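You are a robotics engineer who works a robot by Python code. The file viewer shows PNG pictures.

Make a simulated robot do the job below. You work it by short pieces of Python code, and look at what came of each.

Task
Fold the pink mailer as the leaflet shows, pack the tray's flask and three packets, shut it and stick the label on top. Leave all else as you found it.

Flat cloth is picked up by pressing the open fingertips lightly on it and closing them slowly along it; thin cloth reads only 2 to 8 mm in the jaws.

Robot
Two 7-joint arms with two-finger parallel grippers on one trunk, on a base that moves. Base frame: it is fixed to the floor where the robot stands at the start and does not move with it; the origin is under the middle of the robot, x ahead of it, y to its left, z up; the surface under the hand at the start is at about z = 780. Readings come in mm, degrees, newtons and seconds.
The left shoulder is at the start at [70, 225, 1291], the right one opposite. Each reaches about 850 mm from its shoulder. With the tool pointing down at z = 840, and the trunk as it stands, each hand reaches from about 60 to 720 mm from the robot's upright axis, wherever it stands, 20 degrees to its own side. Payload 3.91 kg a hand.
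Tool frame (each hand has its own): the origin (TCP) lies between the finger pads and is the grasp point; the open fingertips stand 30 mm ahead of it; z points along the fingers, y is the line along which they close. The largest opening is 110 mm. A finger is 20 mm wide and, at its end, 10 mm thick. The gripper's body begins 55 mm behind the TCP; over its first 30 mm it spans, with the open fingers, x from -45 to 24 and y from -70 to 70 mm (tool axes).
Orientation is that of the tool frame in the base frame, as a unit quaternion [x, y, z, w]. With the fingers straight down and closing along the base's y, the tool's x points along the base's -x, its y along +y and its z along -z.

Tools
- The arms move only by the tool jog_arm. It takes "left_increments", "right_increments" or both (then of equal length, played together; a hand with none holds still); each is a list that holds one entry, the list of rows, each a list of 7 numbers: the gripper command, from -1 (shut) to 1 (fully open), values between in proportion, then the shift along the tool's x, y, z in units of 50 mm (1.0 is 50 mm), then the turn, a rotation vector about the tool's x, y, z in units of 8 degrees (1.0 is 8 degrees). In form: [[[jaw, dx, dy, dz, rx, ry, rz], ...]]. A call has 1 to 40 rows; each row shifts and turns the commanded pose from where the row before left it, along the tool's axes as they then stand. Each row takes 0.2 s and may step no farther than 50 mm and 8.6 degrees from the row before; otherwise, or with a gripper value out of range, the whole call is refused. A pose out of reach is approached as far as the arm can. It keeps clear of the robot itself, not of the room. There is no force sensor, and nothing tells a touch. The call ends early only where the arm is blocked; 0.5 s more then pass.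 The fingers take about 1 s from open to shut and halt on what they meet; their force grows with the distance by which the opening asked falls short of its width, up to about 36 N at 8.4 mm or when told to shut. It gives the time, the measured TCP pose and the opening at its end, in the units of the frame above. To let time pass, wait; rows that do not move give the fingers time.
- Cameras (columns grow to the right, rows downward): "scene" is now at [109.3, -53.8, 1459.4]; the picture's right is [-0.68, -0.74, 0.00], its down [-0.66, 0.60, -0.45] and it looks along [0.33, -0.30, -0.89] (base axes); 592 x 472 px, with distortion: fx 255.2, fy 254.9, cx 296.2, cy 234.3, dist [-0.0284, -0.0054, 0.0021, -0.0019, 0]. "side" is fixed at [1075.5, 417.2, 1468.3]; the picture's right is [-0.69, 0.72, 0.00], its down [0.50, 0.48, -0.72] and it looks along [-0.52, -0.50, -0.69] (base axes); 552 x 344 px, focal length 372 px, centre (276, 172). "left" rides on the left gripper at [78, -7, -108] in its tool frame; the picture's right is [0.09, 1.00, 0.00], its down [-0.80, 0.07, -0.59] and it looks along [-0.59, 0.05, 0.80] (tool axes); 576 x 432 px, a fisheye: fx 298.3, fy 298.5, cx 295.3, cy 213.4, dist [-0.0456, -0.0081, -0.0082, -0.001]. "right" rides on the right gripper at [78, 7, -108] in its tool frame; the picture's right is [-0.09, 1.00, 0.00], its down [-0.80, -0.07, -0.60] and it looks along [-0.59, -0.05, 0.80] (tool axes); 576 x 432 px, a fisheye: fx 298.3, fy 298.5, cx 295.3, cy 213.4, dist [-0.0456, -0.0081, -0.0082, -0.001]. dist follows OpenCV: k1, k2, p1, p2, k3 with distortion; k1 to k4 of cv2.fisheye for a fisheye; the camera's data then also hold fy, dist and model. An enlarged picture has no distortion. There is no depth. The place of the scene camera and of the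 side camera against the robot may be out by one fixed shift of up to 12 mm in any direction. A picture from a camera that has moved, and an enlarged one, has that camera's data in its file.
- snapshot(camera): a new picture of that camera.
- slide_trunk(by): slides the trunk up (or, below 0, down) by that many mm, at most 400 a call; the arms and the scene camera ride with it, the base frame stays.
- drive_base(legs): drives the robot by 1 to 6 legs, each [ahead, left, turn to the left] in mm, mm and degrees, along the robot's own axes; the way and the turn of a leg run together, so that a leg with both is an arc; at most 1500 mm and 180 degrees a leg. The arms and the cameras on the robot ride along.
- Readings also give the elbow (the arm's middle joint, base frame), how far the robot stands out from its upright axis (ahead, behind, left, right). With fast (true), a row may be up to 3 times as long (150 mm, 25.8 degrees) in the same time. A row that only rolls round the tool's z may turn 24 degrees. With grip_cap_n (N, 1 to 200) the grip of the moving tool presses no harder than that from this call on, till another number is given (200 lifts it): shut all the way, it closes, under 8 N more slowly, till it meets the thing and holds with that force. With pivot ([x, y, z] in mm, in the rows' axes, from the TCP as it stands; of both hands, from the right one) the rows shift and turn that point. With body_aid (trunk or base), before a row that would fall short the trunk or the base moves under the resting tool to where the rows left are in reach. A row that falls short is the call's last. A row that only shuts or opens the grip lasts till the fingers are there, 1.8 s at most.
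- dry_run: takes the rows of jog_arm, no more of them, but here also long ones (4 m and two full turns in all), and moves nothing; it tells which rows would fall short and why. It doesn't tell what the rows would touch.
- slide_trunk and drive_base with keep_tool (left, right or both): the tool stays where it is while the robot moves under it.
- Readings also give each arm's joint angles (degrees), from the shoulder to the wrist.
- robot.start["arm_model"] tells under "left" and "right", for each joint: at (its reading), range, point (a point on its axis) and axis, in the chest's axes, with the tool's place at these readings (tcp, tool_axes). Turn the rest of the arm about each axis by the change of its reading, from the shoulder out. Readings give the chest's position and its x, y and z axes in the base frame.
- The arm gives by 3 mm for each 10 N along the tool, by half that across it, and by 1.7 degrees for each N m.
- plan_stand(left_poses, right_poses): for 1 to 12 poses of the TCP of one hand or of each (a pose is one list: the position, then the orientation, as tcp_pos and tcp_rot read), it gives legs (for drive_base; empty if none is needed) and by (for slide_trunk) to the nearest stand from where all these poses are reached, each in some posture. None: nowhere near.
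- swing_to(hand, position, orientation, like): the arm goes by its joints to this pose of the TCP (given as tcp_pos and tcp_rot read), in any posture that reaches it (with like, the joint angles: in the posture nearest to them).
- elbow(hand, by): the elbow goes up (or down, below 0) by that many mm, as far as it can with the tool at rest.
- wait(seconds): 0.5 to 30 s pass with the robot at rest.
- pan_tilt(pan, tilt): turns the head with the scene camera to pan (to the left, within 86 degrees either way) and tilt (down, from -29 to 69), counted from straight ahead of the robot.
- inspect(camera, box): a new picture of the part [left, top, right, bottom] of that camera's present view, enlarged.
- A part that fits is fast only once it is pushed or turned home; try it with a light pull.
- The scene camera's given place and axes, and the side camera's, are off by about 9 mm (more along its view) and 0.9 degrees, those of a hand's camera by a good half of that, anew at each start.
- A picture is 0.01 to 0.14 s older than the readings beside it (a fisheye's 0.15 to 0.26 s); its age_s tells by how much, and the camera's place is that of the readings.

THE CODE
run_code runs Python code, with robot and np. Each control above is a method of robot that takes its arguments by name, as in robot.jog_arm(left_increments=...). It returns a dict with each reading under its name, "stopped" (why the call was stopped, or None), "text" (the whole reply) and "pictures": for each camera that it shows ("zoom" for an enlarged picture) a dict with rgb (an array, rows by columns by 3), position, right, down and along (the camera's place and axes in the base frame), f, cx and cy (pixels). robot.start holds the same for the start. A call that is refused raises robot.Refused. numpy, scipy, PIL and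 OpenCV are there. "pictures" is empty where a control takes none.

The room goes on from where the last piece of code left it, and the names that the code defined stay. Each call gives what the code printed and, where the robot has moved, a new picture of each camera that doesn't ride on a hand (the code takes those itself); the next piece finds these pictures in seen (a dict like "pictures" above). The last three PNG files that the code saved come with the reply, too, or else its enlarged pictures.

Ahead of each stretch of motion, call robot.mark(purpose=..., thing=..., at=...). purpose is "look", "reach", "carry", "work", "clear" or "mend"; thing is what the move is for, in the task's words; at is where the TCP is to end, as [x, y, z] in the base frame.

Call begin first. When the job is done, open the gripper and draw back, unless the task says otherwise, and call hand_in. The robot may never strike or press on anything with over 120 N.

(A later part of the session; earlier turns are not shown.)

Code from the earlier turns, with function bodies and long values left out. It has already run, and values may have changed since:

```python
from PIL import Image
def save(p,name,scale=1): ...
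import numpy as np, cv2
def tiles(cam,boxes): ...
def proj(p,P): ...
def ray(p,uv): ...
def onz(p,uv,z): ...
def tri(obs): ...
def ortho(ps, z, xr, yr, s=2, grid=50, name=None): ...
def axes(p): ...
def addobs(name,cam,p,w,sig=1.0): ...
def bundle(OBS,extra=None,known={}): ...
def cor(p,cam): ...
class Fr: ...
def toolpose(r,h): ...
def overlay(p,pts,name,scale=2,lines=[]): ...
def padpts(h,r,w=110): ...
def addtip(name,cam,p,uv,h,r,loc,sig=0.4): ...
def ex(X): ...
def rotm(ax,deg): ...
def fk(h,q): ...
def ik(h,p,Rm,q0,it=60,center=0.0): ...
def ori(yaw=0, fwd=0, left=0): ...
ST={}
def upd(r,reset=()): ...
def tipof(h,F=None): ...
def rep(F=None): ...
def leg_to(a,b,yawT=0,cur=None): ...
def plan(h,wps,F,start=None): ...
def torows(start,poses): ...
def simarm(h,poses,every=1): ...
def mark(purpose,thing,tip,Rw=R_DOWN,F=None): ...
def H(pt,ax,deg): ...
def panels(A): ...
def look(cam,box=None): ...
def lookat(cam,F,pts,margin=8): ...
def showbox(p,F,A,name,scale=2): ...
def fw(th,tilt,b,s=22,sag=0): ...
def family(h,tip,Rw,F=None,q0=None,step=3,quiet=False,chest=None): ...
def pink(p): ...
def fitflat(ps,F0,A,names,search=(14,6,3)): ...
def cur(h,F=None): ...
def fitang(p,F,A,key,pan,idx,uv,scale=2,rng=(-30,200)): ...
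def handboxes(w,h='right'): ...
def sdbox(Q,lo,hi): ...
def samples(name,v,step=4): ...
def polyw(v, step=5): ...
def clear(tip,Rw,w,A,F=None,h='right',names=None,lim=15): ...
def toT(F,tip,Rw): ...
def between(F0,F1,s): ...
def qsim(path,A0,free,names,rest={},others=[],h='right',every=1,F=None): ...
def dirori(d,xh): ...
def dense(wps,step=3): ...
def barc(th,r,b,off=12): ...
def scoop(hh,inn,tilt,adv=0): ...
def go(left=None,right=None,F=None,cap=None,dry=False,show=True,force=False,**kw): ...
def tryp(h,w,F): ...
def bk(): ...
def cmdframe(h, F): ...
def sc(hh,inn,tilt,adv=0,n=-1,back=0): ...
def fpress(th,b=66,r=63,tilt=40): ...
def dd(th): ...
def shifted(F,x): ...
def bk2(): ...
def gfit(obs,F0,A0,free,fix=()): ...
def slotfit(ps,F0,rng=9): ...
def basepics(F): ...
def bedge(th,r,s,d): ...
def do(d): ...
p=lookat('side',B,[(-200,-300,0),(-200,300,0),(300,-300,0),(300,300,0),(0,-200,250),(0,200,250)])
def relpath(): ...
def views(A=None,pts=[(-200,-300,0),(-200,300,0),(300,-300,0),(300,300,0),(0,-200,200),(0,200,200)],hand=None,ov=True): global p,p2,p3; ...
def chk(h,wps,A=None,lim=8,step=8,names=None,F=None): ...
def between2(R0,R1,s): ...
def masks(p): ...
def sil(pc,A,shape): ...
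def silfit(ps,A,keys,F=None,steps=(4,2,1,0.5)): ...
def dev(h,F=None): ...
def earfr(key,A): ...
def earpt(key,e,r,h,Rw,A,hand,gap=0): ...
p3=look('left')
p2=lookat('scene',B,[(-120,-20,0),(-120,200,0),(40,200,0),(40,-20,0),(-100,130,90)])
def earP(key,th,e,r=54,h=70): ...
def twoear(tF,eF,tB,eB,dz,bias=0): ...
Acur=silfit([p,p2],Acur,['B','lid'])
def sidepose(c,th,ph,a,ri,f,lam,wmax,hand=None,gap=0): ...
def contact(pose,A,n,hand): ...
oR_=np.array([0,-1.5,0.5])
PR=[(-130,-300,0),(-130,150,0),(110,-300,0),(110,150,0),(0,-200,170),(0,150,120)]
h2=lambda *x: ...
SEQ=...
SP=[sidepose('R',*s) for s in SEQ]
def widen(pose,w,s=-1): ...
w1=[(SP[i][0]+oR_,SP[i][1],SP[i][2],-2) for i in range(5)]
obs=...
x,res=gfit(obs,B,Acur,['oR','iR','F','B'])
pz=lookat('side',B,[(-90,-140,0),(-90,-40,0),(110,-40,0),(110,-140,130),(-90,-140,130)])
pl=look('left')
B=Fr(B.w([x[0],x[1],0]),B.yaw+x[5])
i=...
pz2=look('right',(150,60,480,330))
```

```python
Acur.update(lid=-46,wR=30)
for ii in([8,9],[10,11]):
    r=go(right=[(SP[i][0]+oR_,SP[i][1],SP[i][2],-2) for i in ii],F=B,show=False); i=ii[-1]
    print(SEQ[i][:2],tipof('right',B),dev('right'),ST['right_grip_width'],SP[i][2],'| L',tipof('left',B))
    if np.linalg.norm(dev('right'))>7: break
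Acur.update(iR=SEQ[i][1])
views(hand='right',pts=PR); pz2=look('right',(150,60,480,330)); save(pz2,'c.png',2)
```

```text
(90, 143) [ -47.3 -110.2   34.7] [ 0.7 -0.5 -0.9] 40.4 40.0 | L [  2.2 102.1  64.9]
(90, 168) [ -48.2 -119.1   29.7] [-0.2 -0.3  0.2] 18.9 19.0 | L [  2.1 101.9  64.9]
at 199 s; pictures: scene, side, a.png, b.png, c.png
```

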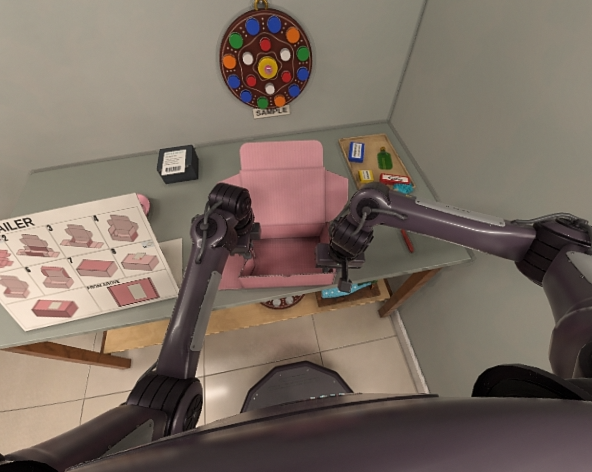

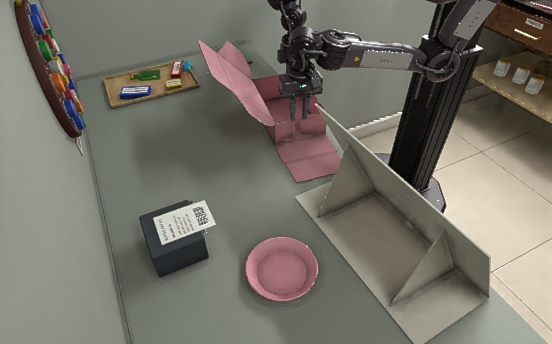

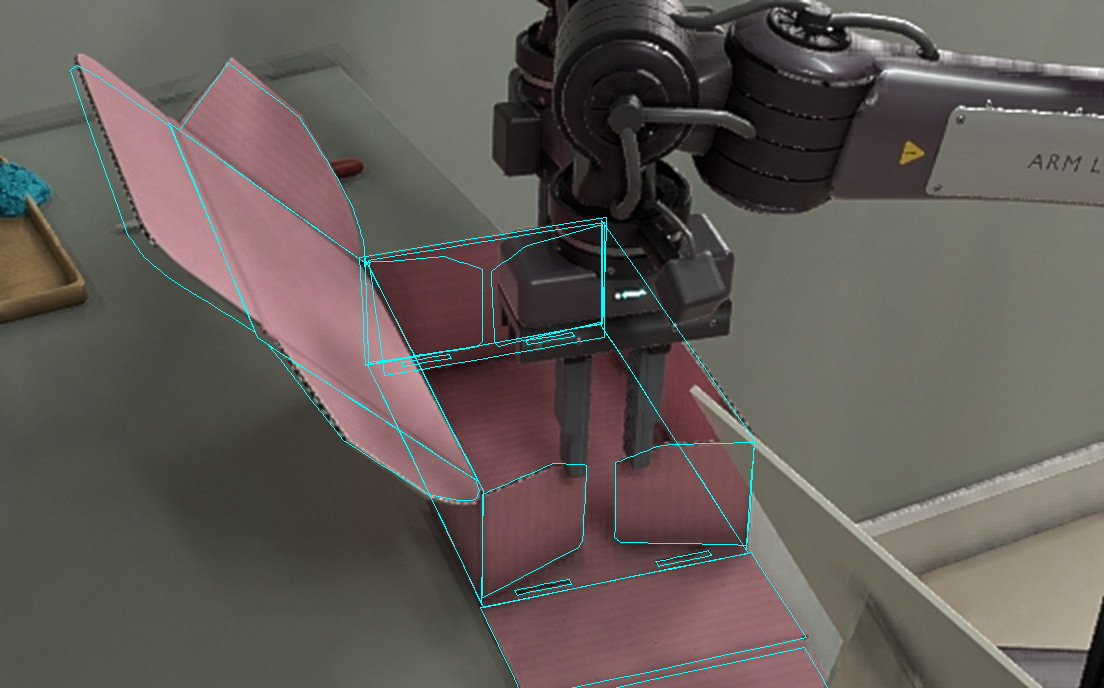

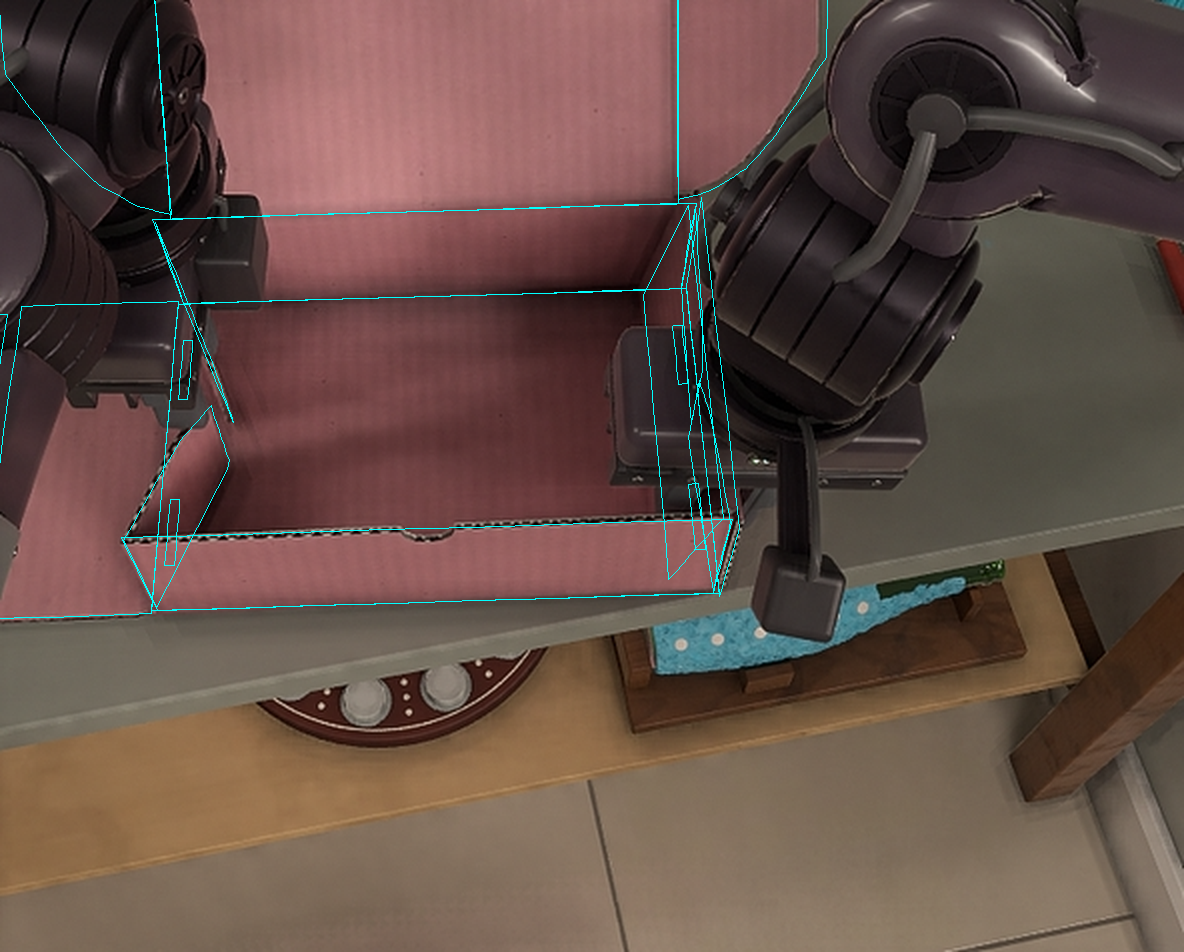

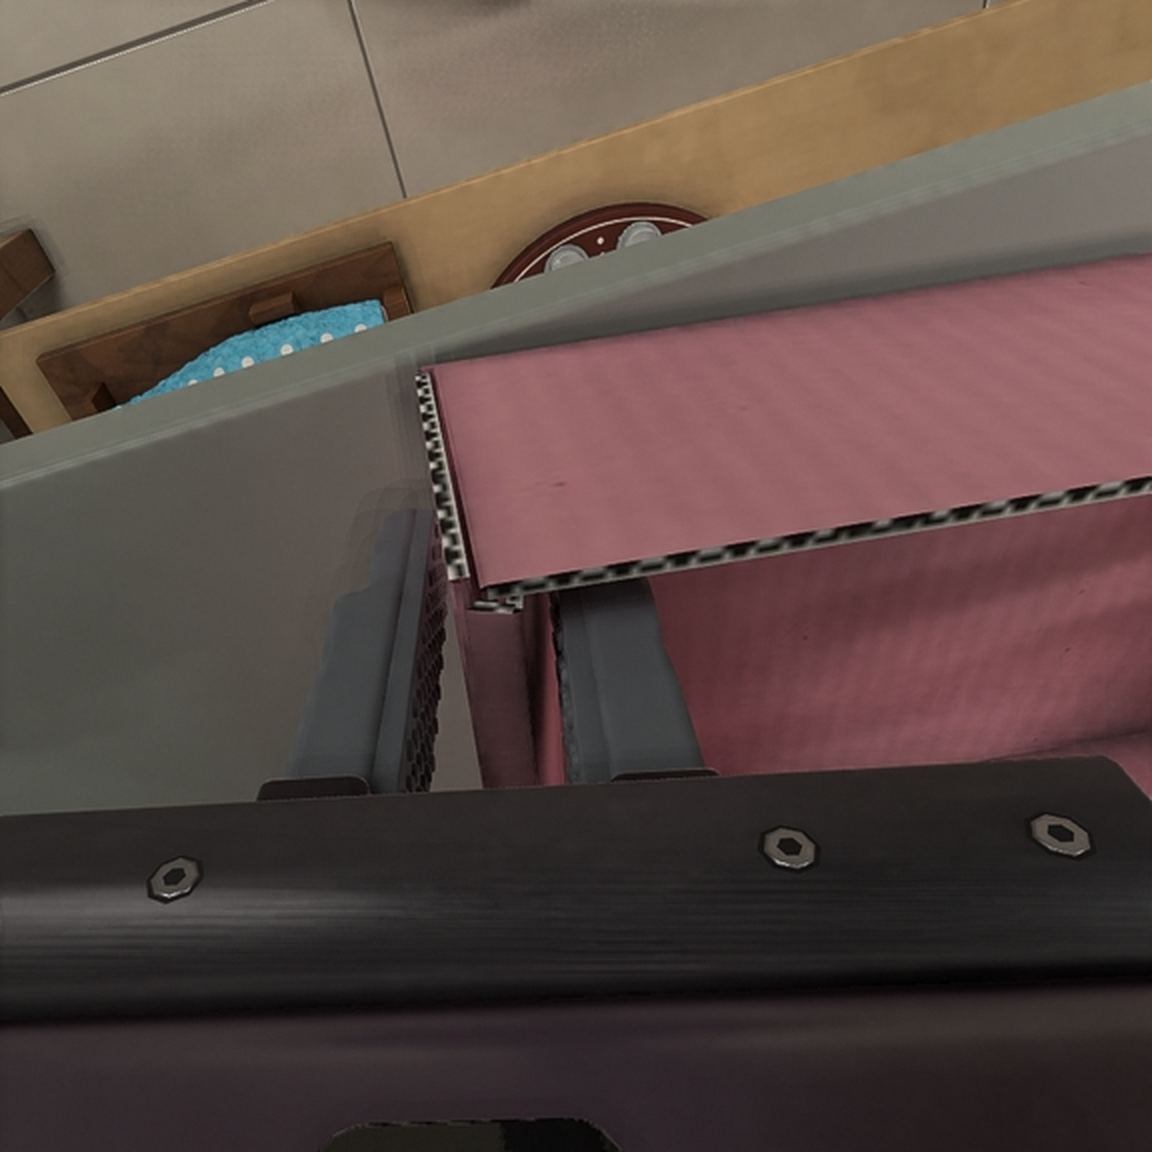

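```python
Rv=ori(0,4,0)
mark('work','mailer right inner wall tabs',(-48,-122.8,24),Rv,B)
r=go(right=[((-48,-121.2,29),ori(0,4,2.5),12,-1),((-48,-122.8,28.5),Rv,0,-2),((-48,-122.8,28.5),Rv,0,-2)],F=B,cap=20,show=False)
print(r['text']); print(tipof('right',B),dev('right'),ST['right_grip_width'])
```

```text
clock: 199.9
left_tcp_pos: [414.9, -142.1, 874.9]
left_tcp_rot: [0.874, 0.487, 0.006, 0.005]
left_grip_width: 24.9
left_joint angles: [13.4, -6.5, -18.1, 88.1, -10.2, -102.2, -72.4]
left_elbow: [144.9, 93.6, 1005.7]
right_tcp_pos: [260.0, -314.1, 839.2]
right_tcp_rot: [0.25, 0.968, -0.009, 0.032]
right_grip_width: 8.8
right_joint angles: [52.5, 41.3, -78.7, 100.6, -78.0, -33.2, 151.5]
right_elbow: [36.4, -497.6, 1146.3]
right joints allow a turn about the tool's z of: [20.0, -350.0]
trunk travel left (down, up): [-786.0, 154.0]
robot x, y, heading: [-62.2, -23.7, -20.3]
stands out: [552.0, 265.0, 283.0, 482.0]
chest position: [-66.8, -27.7, 1289.3]
chest axes: [[0.9384, -0.3456, -0.0015], [0.3456, 0.9384, 0.0018], [0.0008, -0.0022, 1.0]]
head pan, tilt: [-10.0, 58.1]
[ -47.9 -124.    29.3] [ 0.1 -1.2  0.8] 8.8
at 200 s; pictures: scene, side
```

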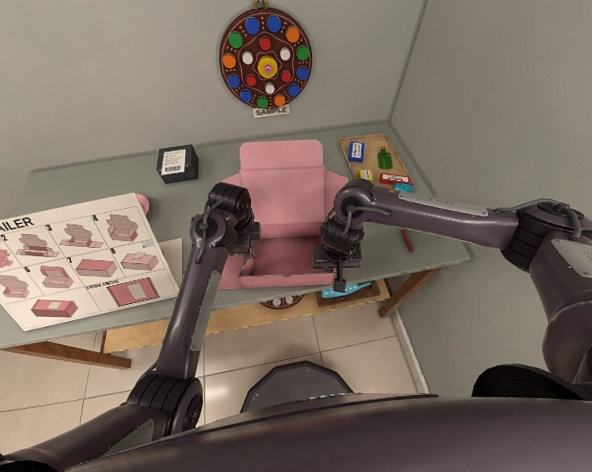

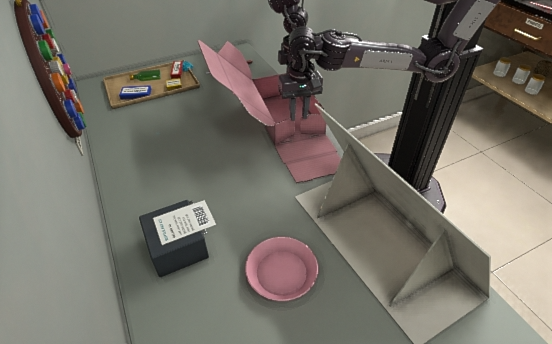

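```python
pa=look('right',(240,130,360,250))
r=go(right=[((-48,-123,21),Rv,0,-3)],F=B,cap=20,show=False)
print(tipof('right',B),dev('right'),ST['right_grip_width'])
pb=look('right',(240,130,360,250))
Image.fromarray(np.hstack([pa['rgb'],pb['rgb']])).save('c.png')
Acur.update(iR=180)
pz=lookat('scene',B,[(-80,-135,0),(-80,-90,0),(85,-90,0),(85,-135,85),(-80,-135,85)]); save(pz,'b.png',2)
pz=lookat('side',B,[(-20,-130,0),(-20,-100,0),(85,-100,0),(85,-130,85),(-20,-130,85)]); save(pz,'a.png',2)
```

```text
[ -47.8 -123.8   29.3] [ 0.2 -0.8  8.3] 8.8
at 201 s; pictures: scene, side, c.png, b.png, a.png
```

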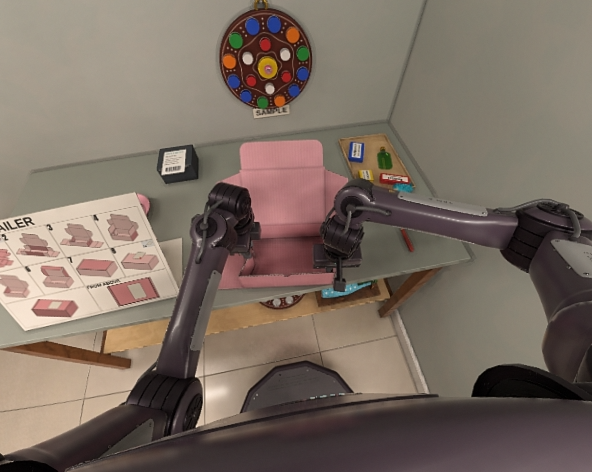

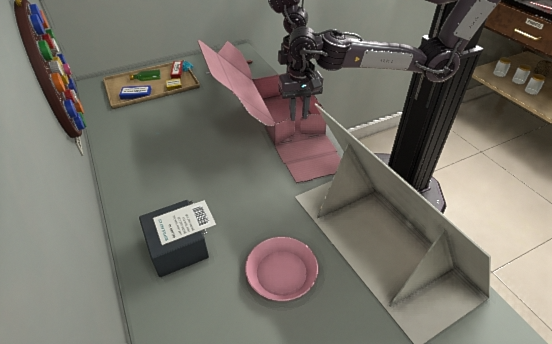

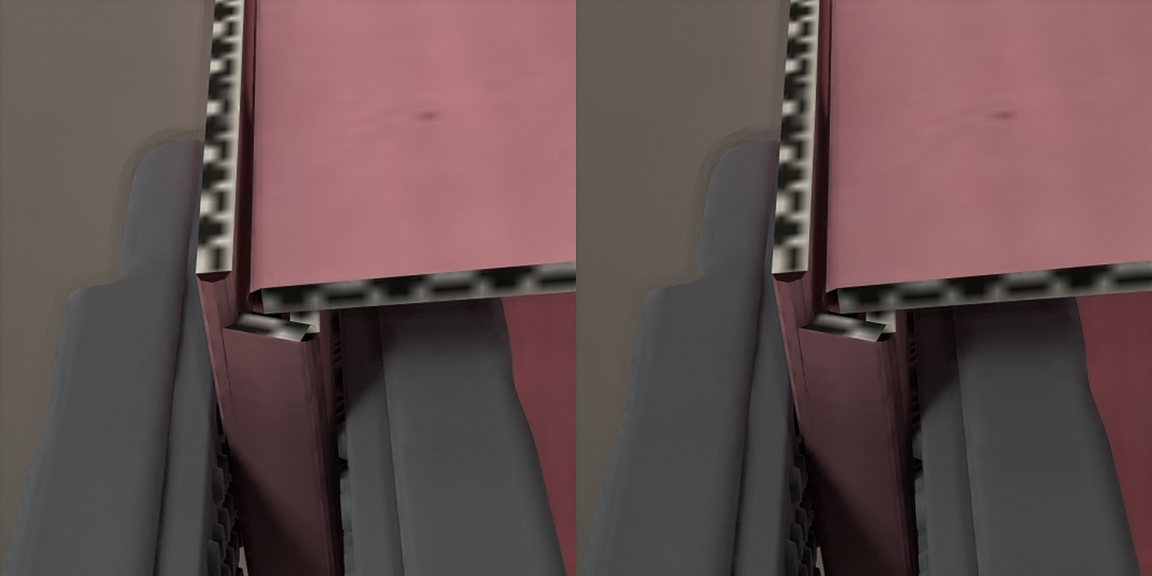

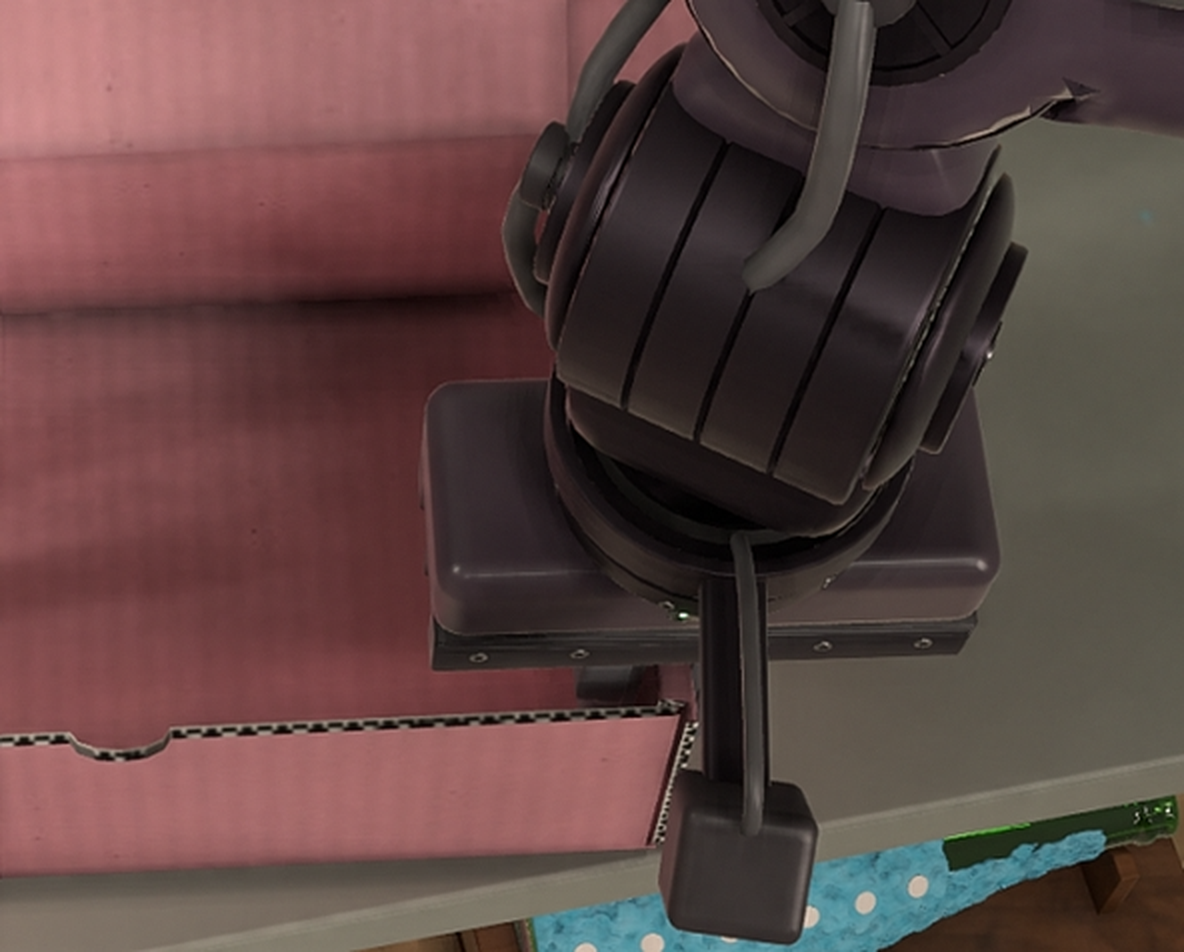

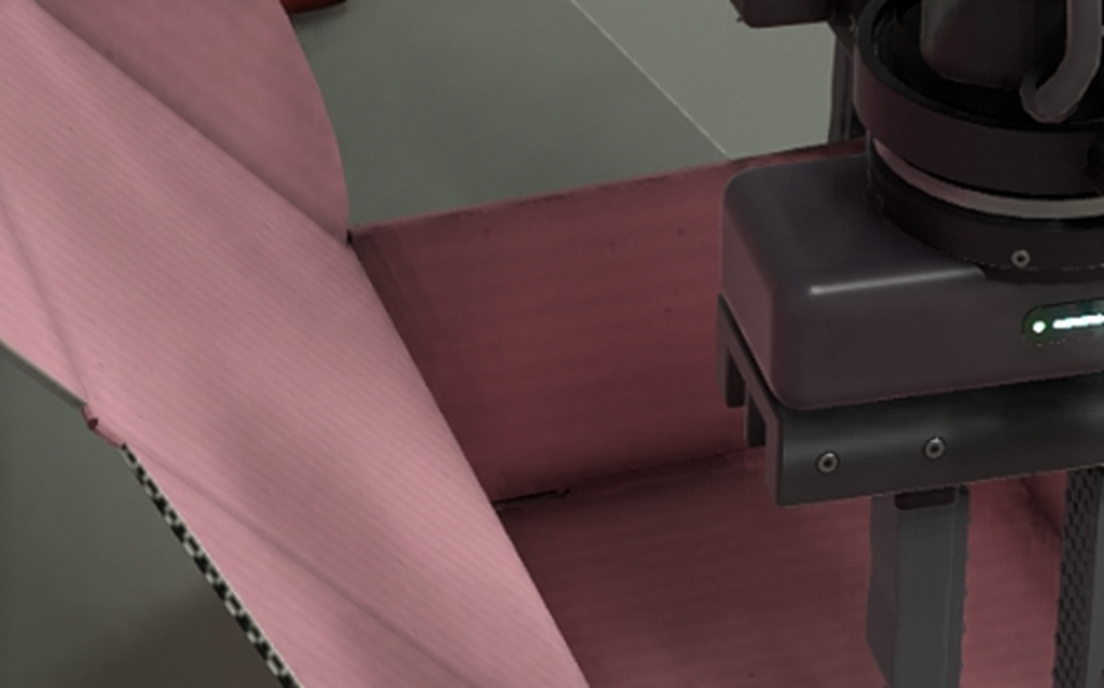

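```python
for z in(15,9):
    r=go(right=[((-48,-123,z),Rv,0,-2)],F=B,cap=18,show=False)
    print(z,tipof('right',B),dev('right'),ST['right_grip_width'])
    if tipof('right',B)[2]<26.5: break
pc_=look('right',(240,130,360,250))
Image.fromarray(np.hstack([pb['rgb'],pc_['rgb']])).save('c.png')
pz=lookat('side',B,[(10,-125,0),(10,-100,0),(70,-100,0),(70,-125,30),(10,-125,30)]); save(pz,'a.png',2)
```

```text
15 [ -46.7 -123.3   25.9] [ 1.3 -0.3 10.9] 9.1
at 202 s; pictures: scene, side, c.png, a.png
```

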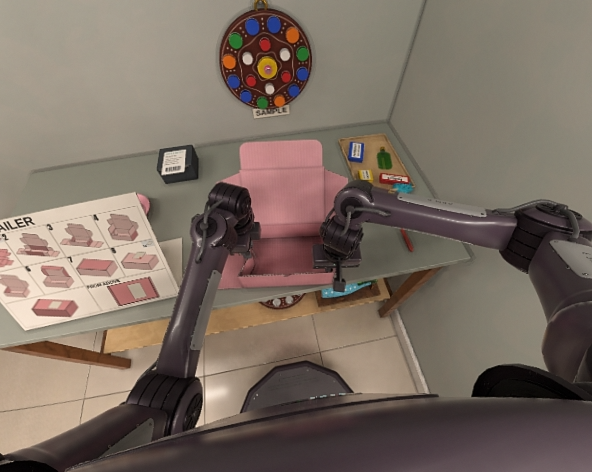

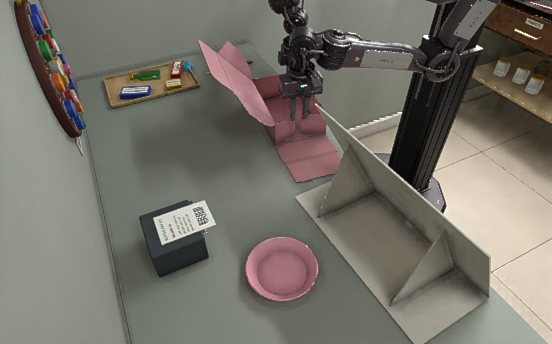

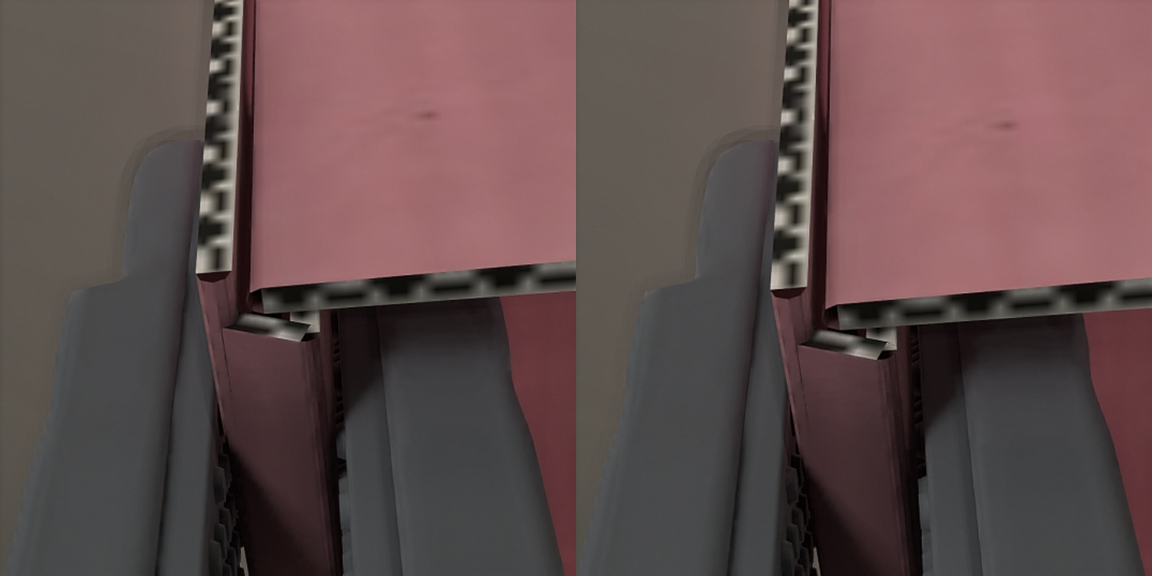

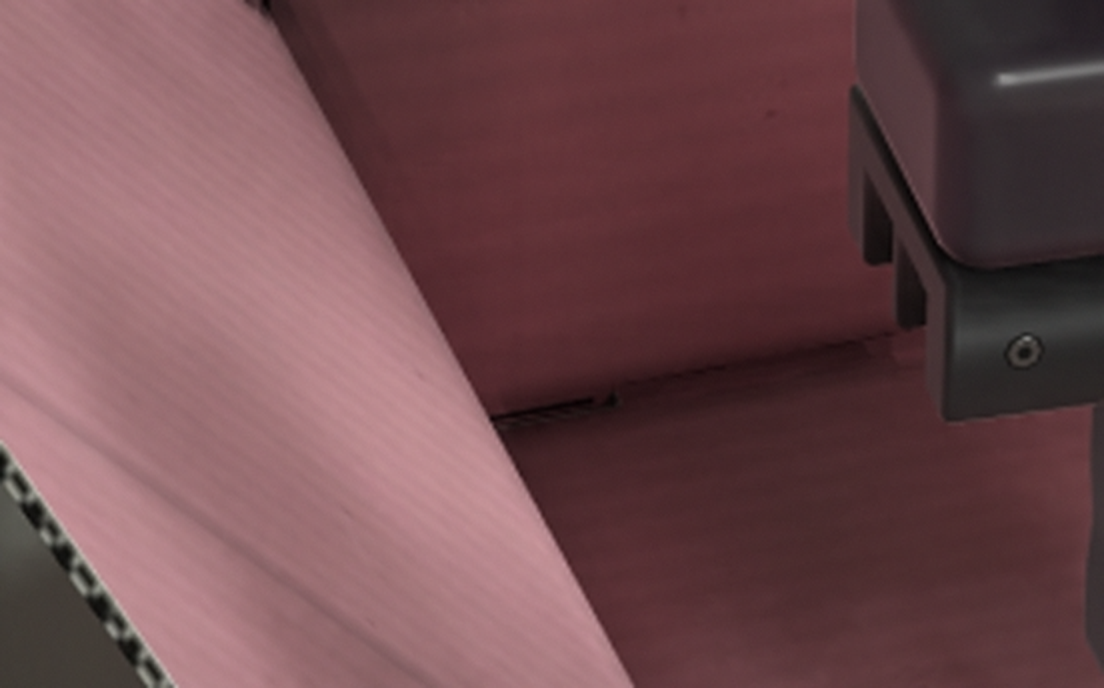

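```python
def onplane(p,F,uv,axis,val):
    pc=F.cam(p); d=ray(pc,np.array(uv,float)); o=np.array(pc['position']); return o+d*(val-o[axis])/d[axis]
for nm,uv,a in[('strip top out',(227,345),-76.3),('strip top in',(303,359),-76.3),('strip bot out',(244,332),-76.3),('strip bot in',(312,343),-76.3),('inner top in',(320,349),-76.3),('outer top out',(196,290),-80.5),('outer top in',(230,289),-80.5),('front wall top out',(264,306),-78),('front wall top out2',(574,279),-78)]:
    print(nm,onplane(pc_,B,uv,0,a).round(1))
for uv in[(497,417),(595,401),(497,428),(600,409),(612,403),(700,377),(880,338)]:
    print(uv,onplane(pz,B,np.array(uv)/2,1,-118.4).round(1))
pl=lookat('left',B,[(-60,-125,0),(60,-125,0),(60,-100,0),(-60,-100,40)]); save(pl,'b.png',2)
pz=look('side',None); uv=proj(B.cam(pz),np.array([[35,-119,2.]]))[0]; pz=look('side',(uv[0]-24,uv[1]-15,uv[0]+24,uv[1]+15)); 
im=pz['rgb'].astype(float); im=np.clip((im-15)*2.6,0,255).astype(np.uint8); Image.fromarray(im).resize((1104,688),Image.LANCZOS).save('a.png')
```

```text
strip top out [ -76.3 -127.    85.7]
strip top in [ -76.3 -122.    87.7]
strip bot out [ -76.3 -125.9   84.4]
strip bot in [ -76.3 -121.4   86. ]
inner top in [ -76.3 -120.8   86.7]
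outer top out [ -80.5 -128.6   85.1]
outer top in [ -80.5 -126.4   85.2]
front wall top out [ -78.  -124.4   83.9]
front wall top out2 [ -78.  -103.9   83.1]
(497, 417) [  49.3 -118.4    2.3]
(595, 401) [  33.8 -118.4    2.1]
(497, 428) [  49.4 -118.4    0.4]
(600, 409) [  33.1 -118.4    0.5]
(612, 403) [  31.2 -118.4    1.2]
(700, 377) [  17.2 -118.4    3.1]
(880, 338) [ -11.6 -118.4    4.4]
at 202 s; pictures: b.png, a.png
```

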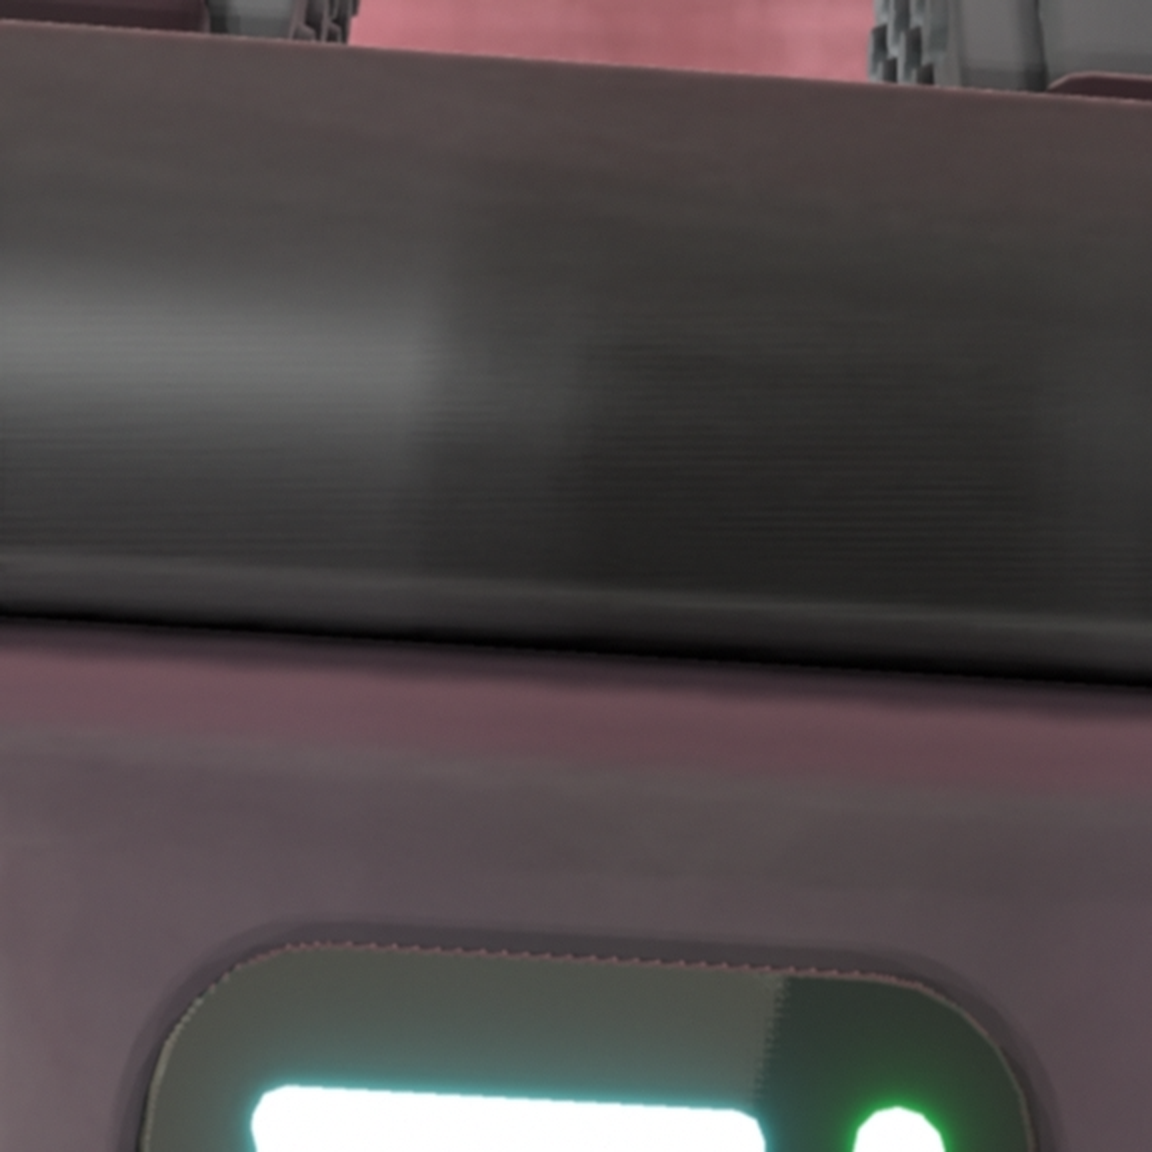

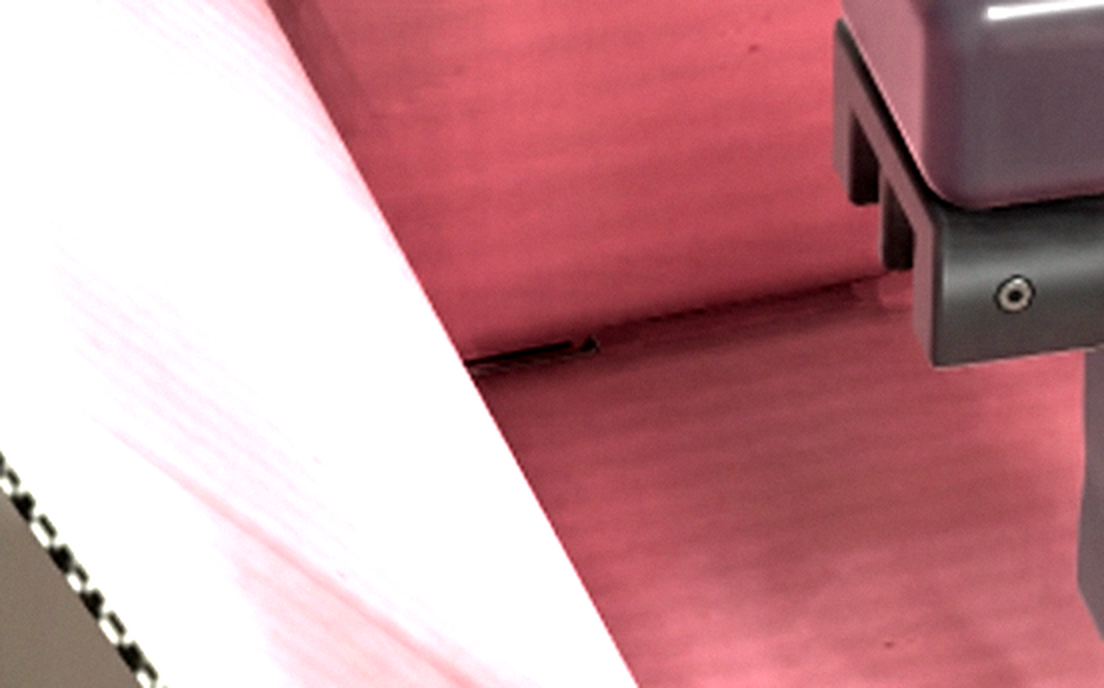

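```python
pz0=pz
r=go(right=[((-48,-123,25),Rv,0,-1),((-48,-123,26),Rv,16,-1),((-48,-123,26),Rv,16,-3)],F=B,show=False)
print([l for l in r['text'].split('\n') if 'right' not in l and 'left' not in l]); print(tipof('right',B),dev('right'),ST['right_grip_width'])
pd_=look('right',(240,130,360,250))
Image.fromarray(np.hstack([pc_['rgb'],pd_['rgb']])).save('c.png')
def tabzoom(pt,cam='side',name='a.png',g=2.6,hw=(24,15)):
    q=look(cam); uv=proj(B.cam(q),np.array([pt],float))[0]; q=look(cam,(uv[0]-hw[0],uv[1]-hw[1],uv[0]+hw[0],uv[1]+hw[1]))
    im=np.clip((q['rgb'].astype(float)-15)*g,0,255).astype(np.uint8); Image.fromarray(im).resize((im.shape[1]*2,im.shape[0]*2),Image.LANCZOS).save(name); return q
pz=tabzoom((35,-119,2))
```

```text
['clock: 202.7', 'robot x, y, heading: [-62.1, -23.6, -20.3]', 'stands out: [552.0, 265.0, 285.0, 480.0]', 'chest position: [-65.7, -27.7, 1290.5]', 'chest axes: [[0.9385, -0.3452, -0.002], [0.3452, 0.9385, 0.0009], [0.0016, -0.0016, 1.0]]', 'head pan, tilt: [-10.0, 58.1]']
[ -46.5 -120.    26.9] [1.5 3.  0.9] 16.2
at 203 s; pictures: scene, side, c.png, a.png
```

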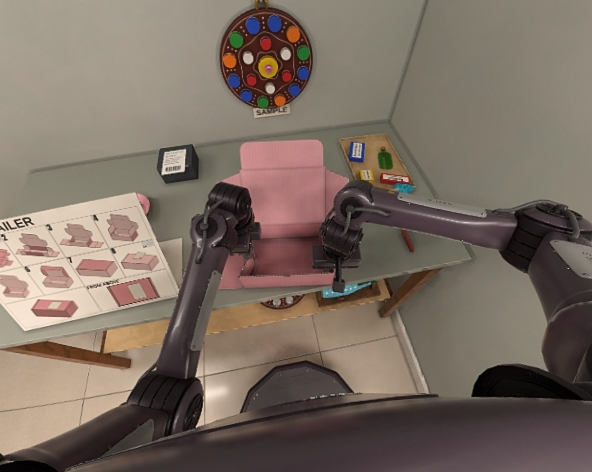

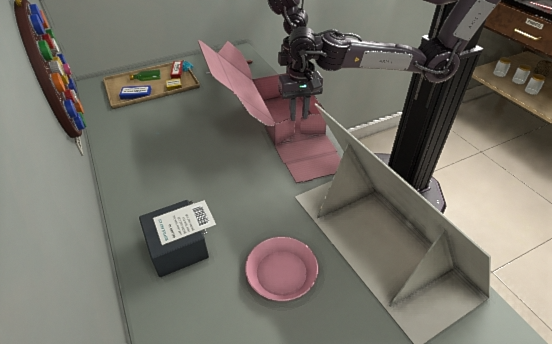

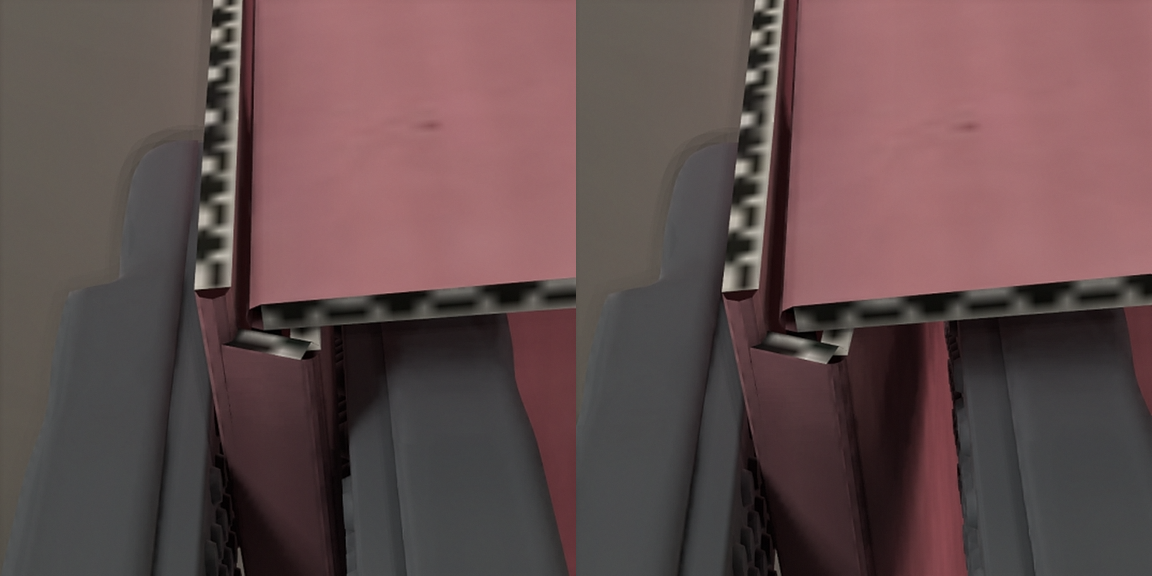

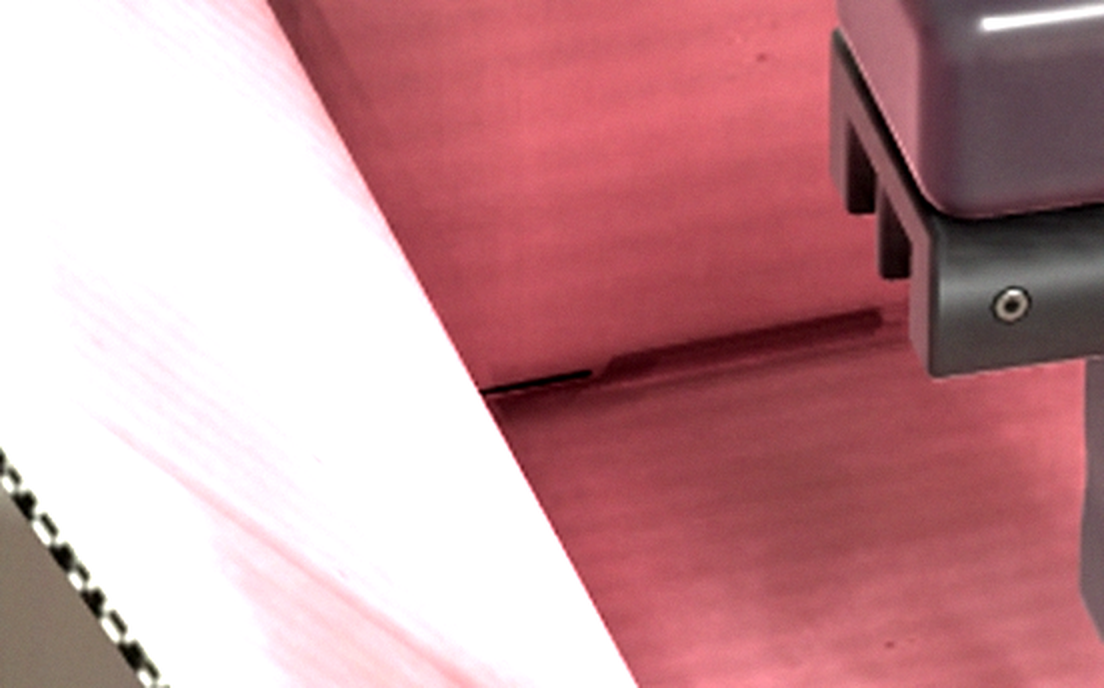

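```python
tL,RLc,_=cur('left',B)
mark('mend','mailer right inner wall tabs',(-48,-123,20),Rv,B)
r=go(right=[((-48,-123.6,30),Rv,0,-2),((-48,-123.6,30),Rv,0,-2)],F=B,cap=28,show=False); print(tipof('right',B),dev('right'),ST['right_grip_width'])
r=go(left=[(tL+[0,1,9.5],RLc,32,-3)],right=[((-48,-123.6,28),Rv,0,-3)],F=B,show=False); print('L',tipof('left',B),dev('left'),ST['left_grip_width'])
z0=tipof('right',B)[2]
for z in(20,14,9):
    r=go(right=[((-48,-123.6,z),Rv,0,-2)],F=B,cap=28,show=False)
    print(z,tipof('right',B),dev('right'),ST['right_grip_width'])
    if tipof('right',B)[2]<z0-2.2: break
pe_=look('right',(240,130,360,250))
Image.fromarray(np.hstack([pc_['rgb'],pe_['rgb']])).save('c.png')
pz=tabzoom((35,-119,2))
```

```text
[ -47.4 -122.3   29.4] [ 0.6  1.3 -0.6] 8.8
L [  0.7 101.7  68.4] [ 0.5 -0.2  3.9] 30.4
20 [ -47.2 -121.5   27.6] [0.8 2.1 7.6] 8.8
14 [ -47.1 -121.3   27.5] [ 0.9  2.3 13.5] 8.8
9 [ -45.8 -121.5   23.9] [ 2.2  2.1 14.9] 9.0
at 207 s; pictures: scene, side, c.png, a.png
```

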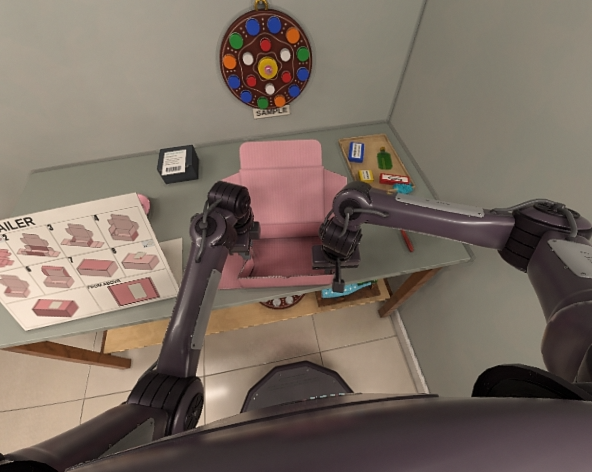

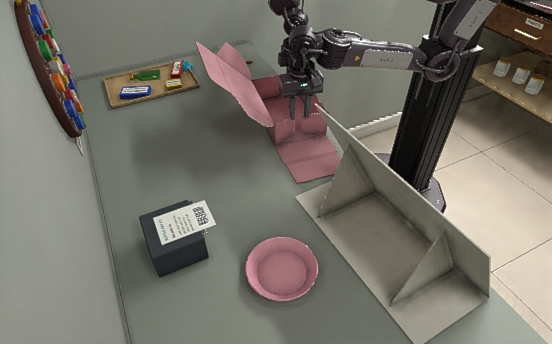

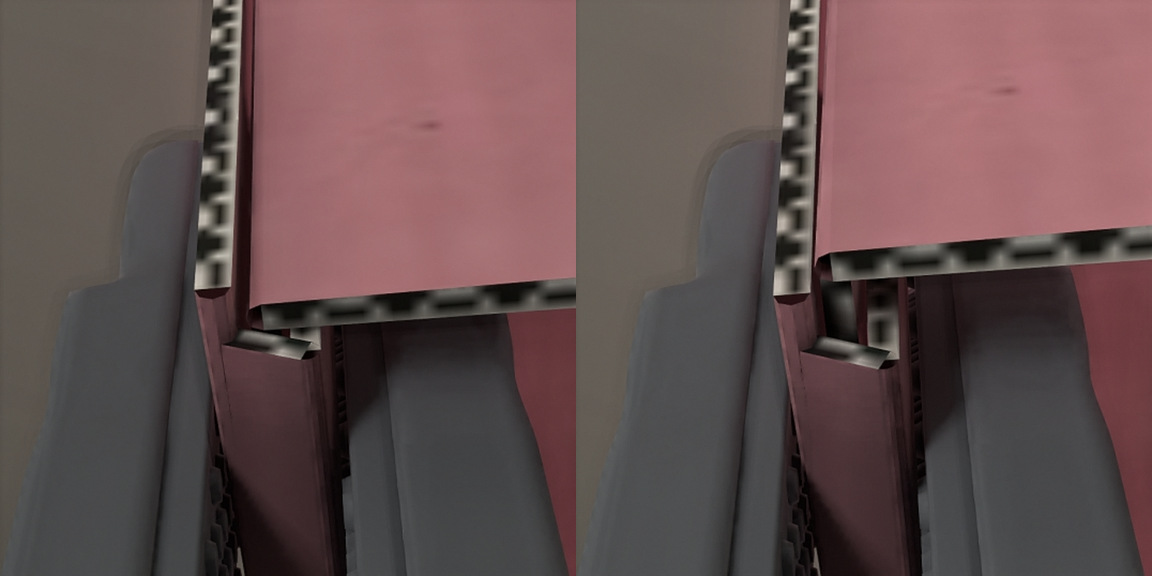

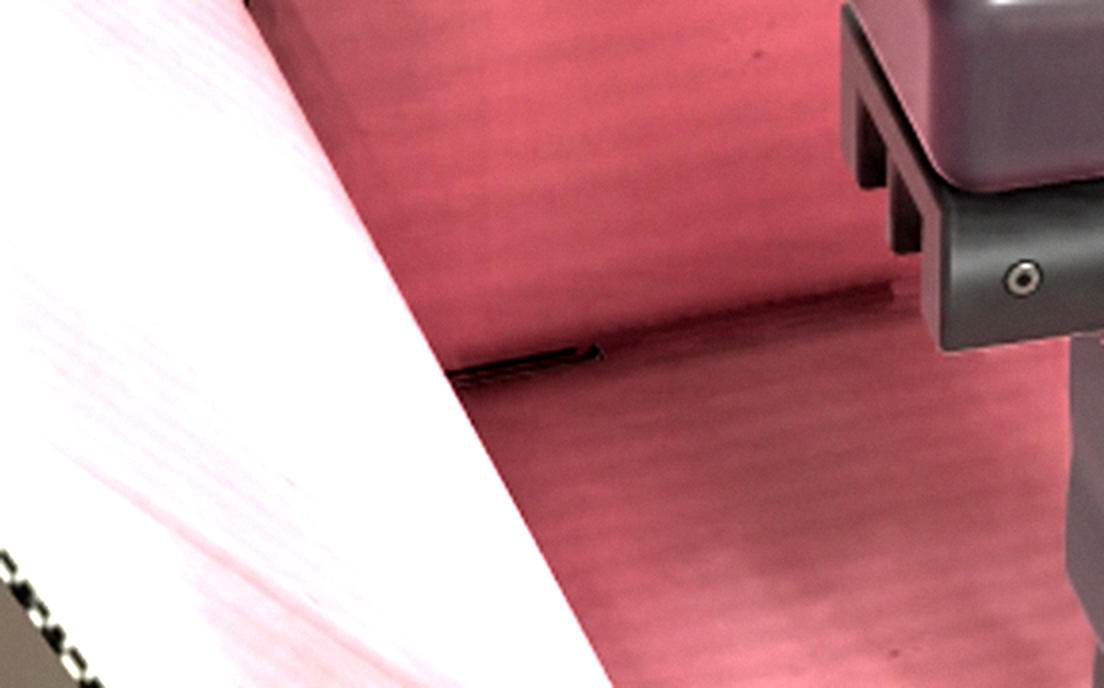

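```python
Acur.update(F=88,B=88,lid=-45)
w1=[((-47,-123,20),Rv,0,-1),((-53,-123,17),ori(0,-10,0),0,-3),((-59,-123,13),ori(0,-24,0),0,-3)]
for w_ in w1+[((-59,-123,5),ori(0,-24,0),0,-3)]:
    print(clear(np.array(w_[0])+[0,0,7],w_[1],9,Acur,B,'right',['F','B','lid','wR','base','iR','oR'],25))
_=go(right=w1+[((-59,-123,-2),ori(0,-24,0),0,-3)],F=B,dry=True)
pz=lookat('side',B,[(-110,-190,80),(20,-190,80),(20,-60,80),(-110,-60,200),(20,-190,200)]); save(pz,'a.png',2)
pz=lookat('scene',B,[(-130,-200,80),(40,-200,80),(40,-40,80),(-130,-40,200),(40,-200,200)]); save(pz,'b.png',2)
```

```text
{'F': '19 fin+', 'base': '24 tip-', 'iR': '-0 tip+', 'oR': '0 fin-'}
{'F': '16 tip+', 'base': '20 tip+', 'iR': '-0 tip+', 'oR': '0 fin-', 'z': '22 tip+'}
{'F': '10 tip+', 'base': '14 tip+', 'iR': '-0 bump', 'oR': '-0 bump', 'z': '16 tip+'}
{'F': '10 tip+', 'base': '6 tip+', 'iR': '-6 bump', 'oR': '-6 bump', 'z': '8 tip+'}
10 rows; every row is in reach
right max ik err 0.0 end q [  68.   26. -103.   69.  -77.    9.  142.] elb [-204. -284.  405.]
at 207 s; pictures: scene, side, a.png, b.png
```

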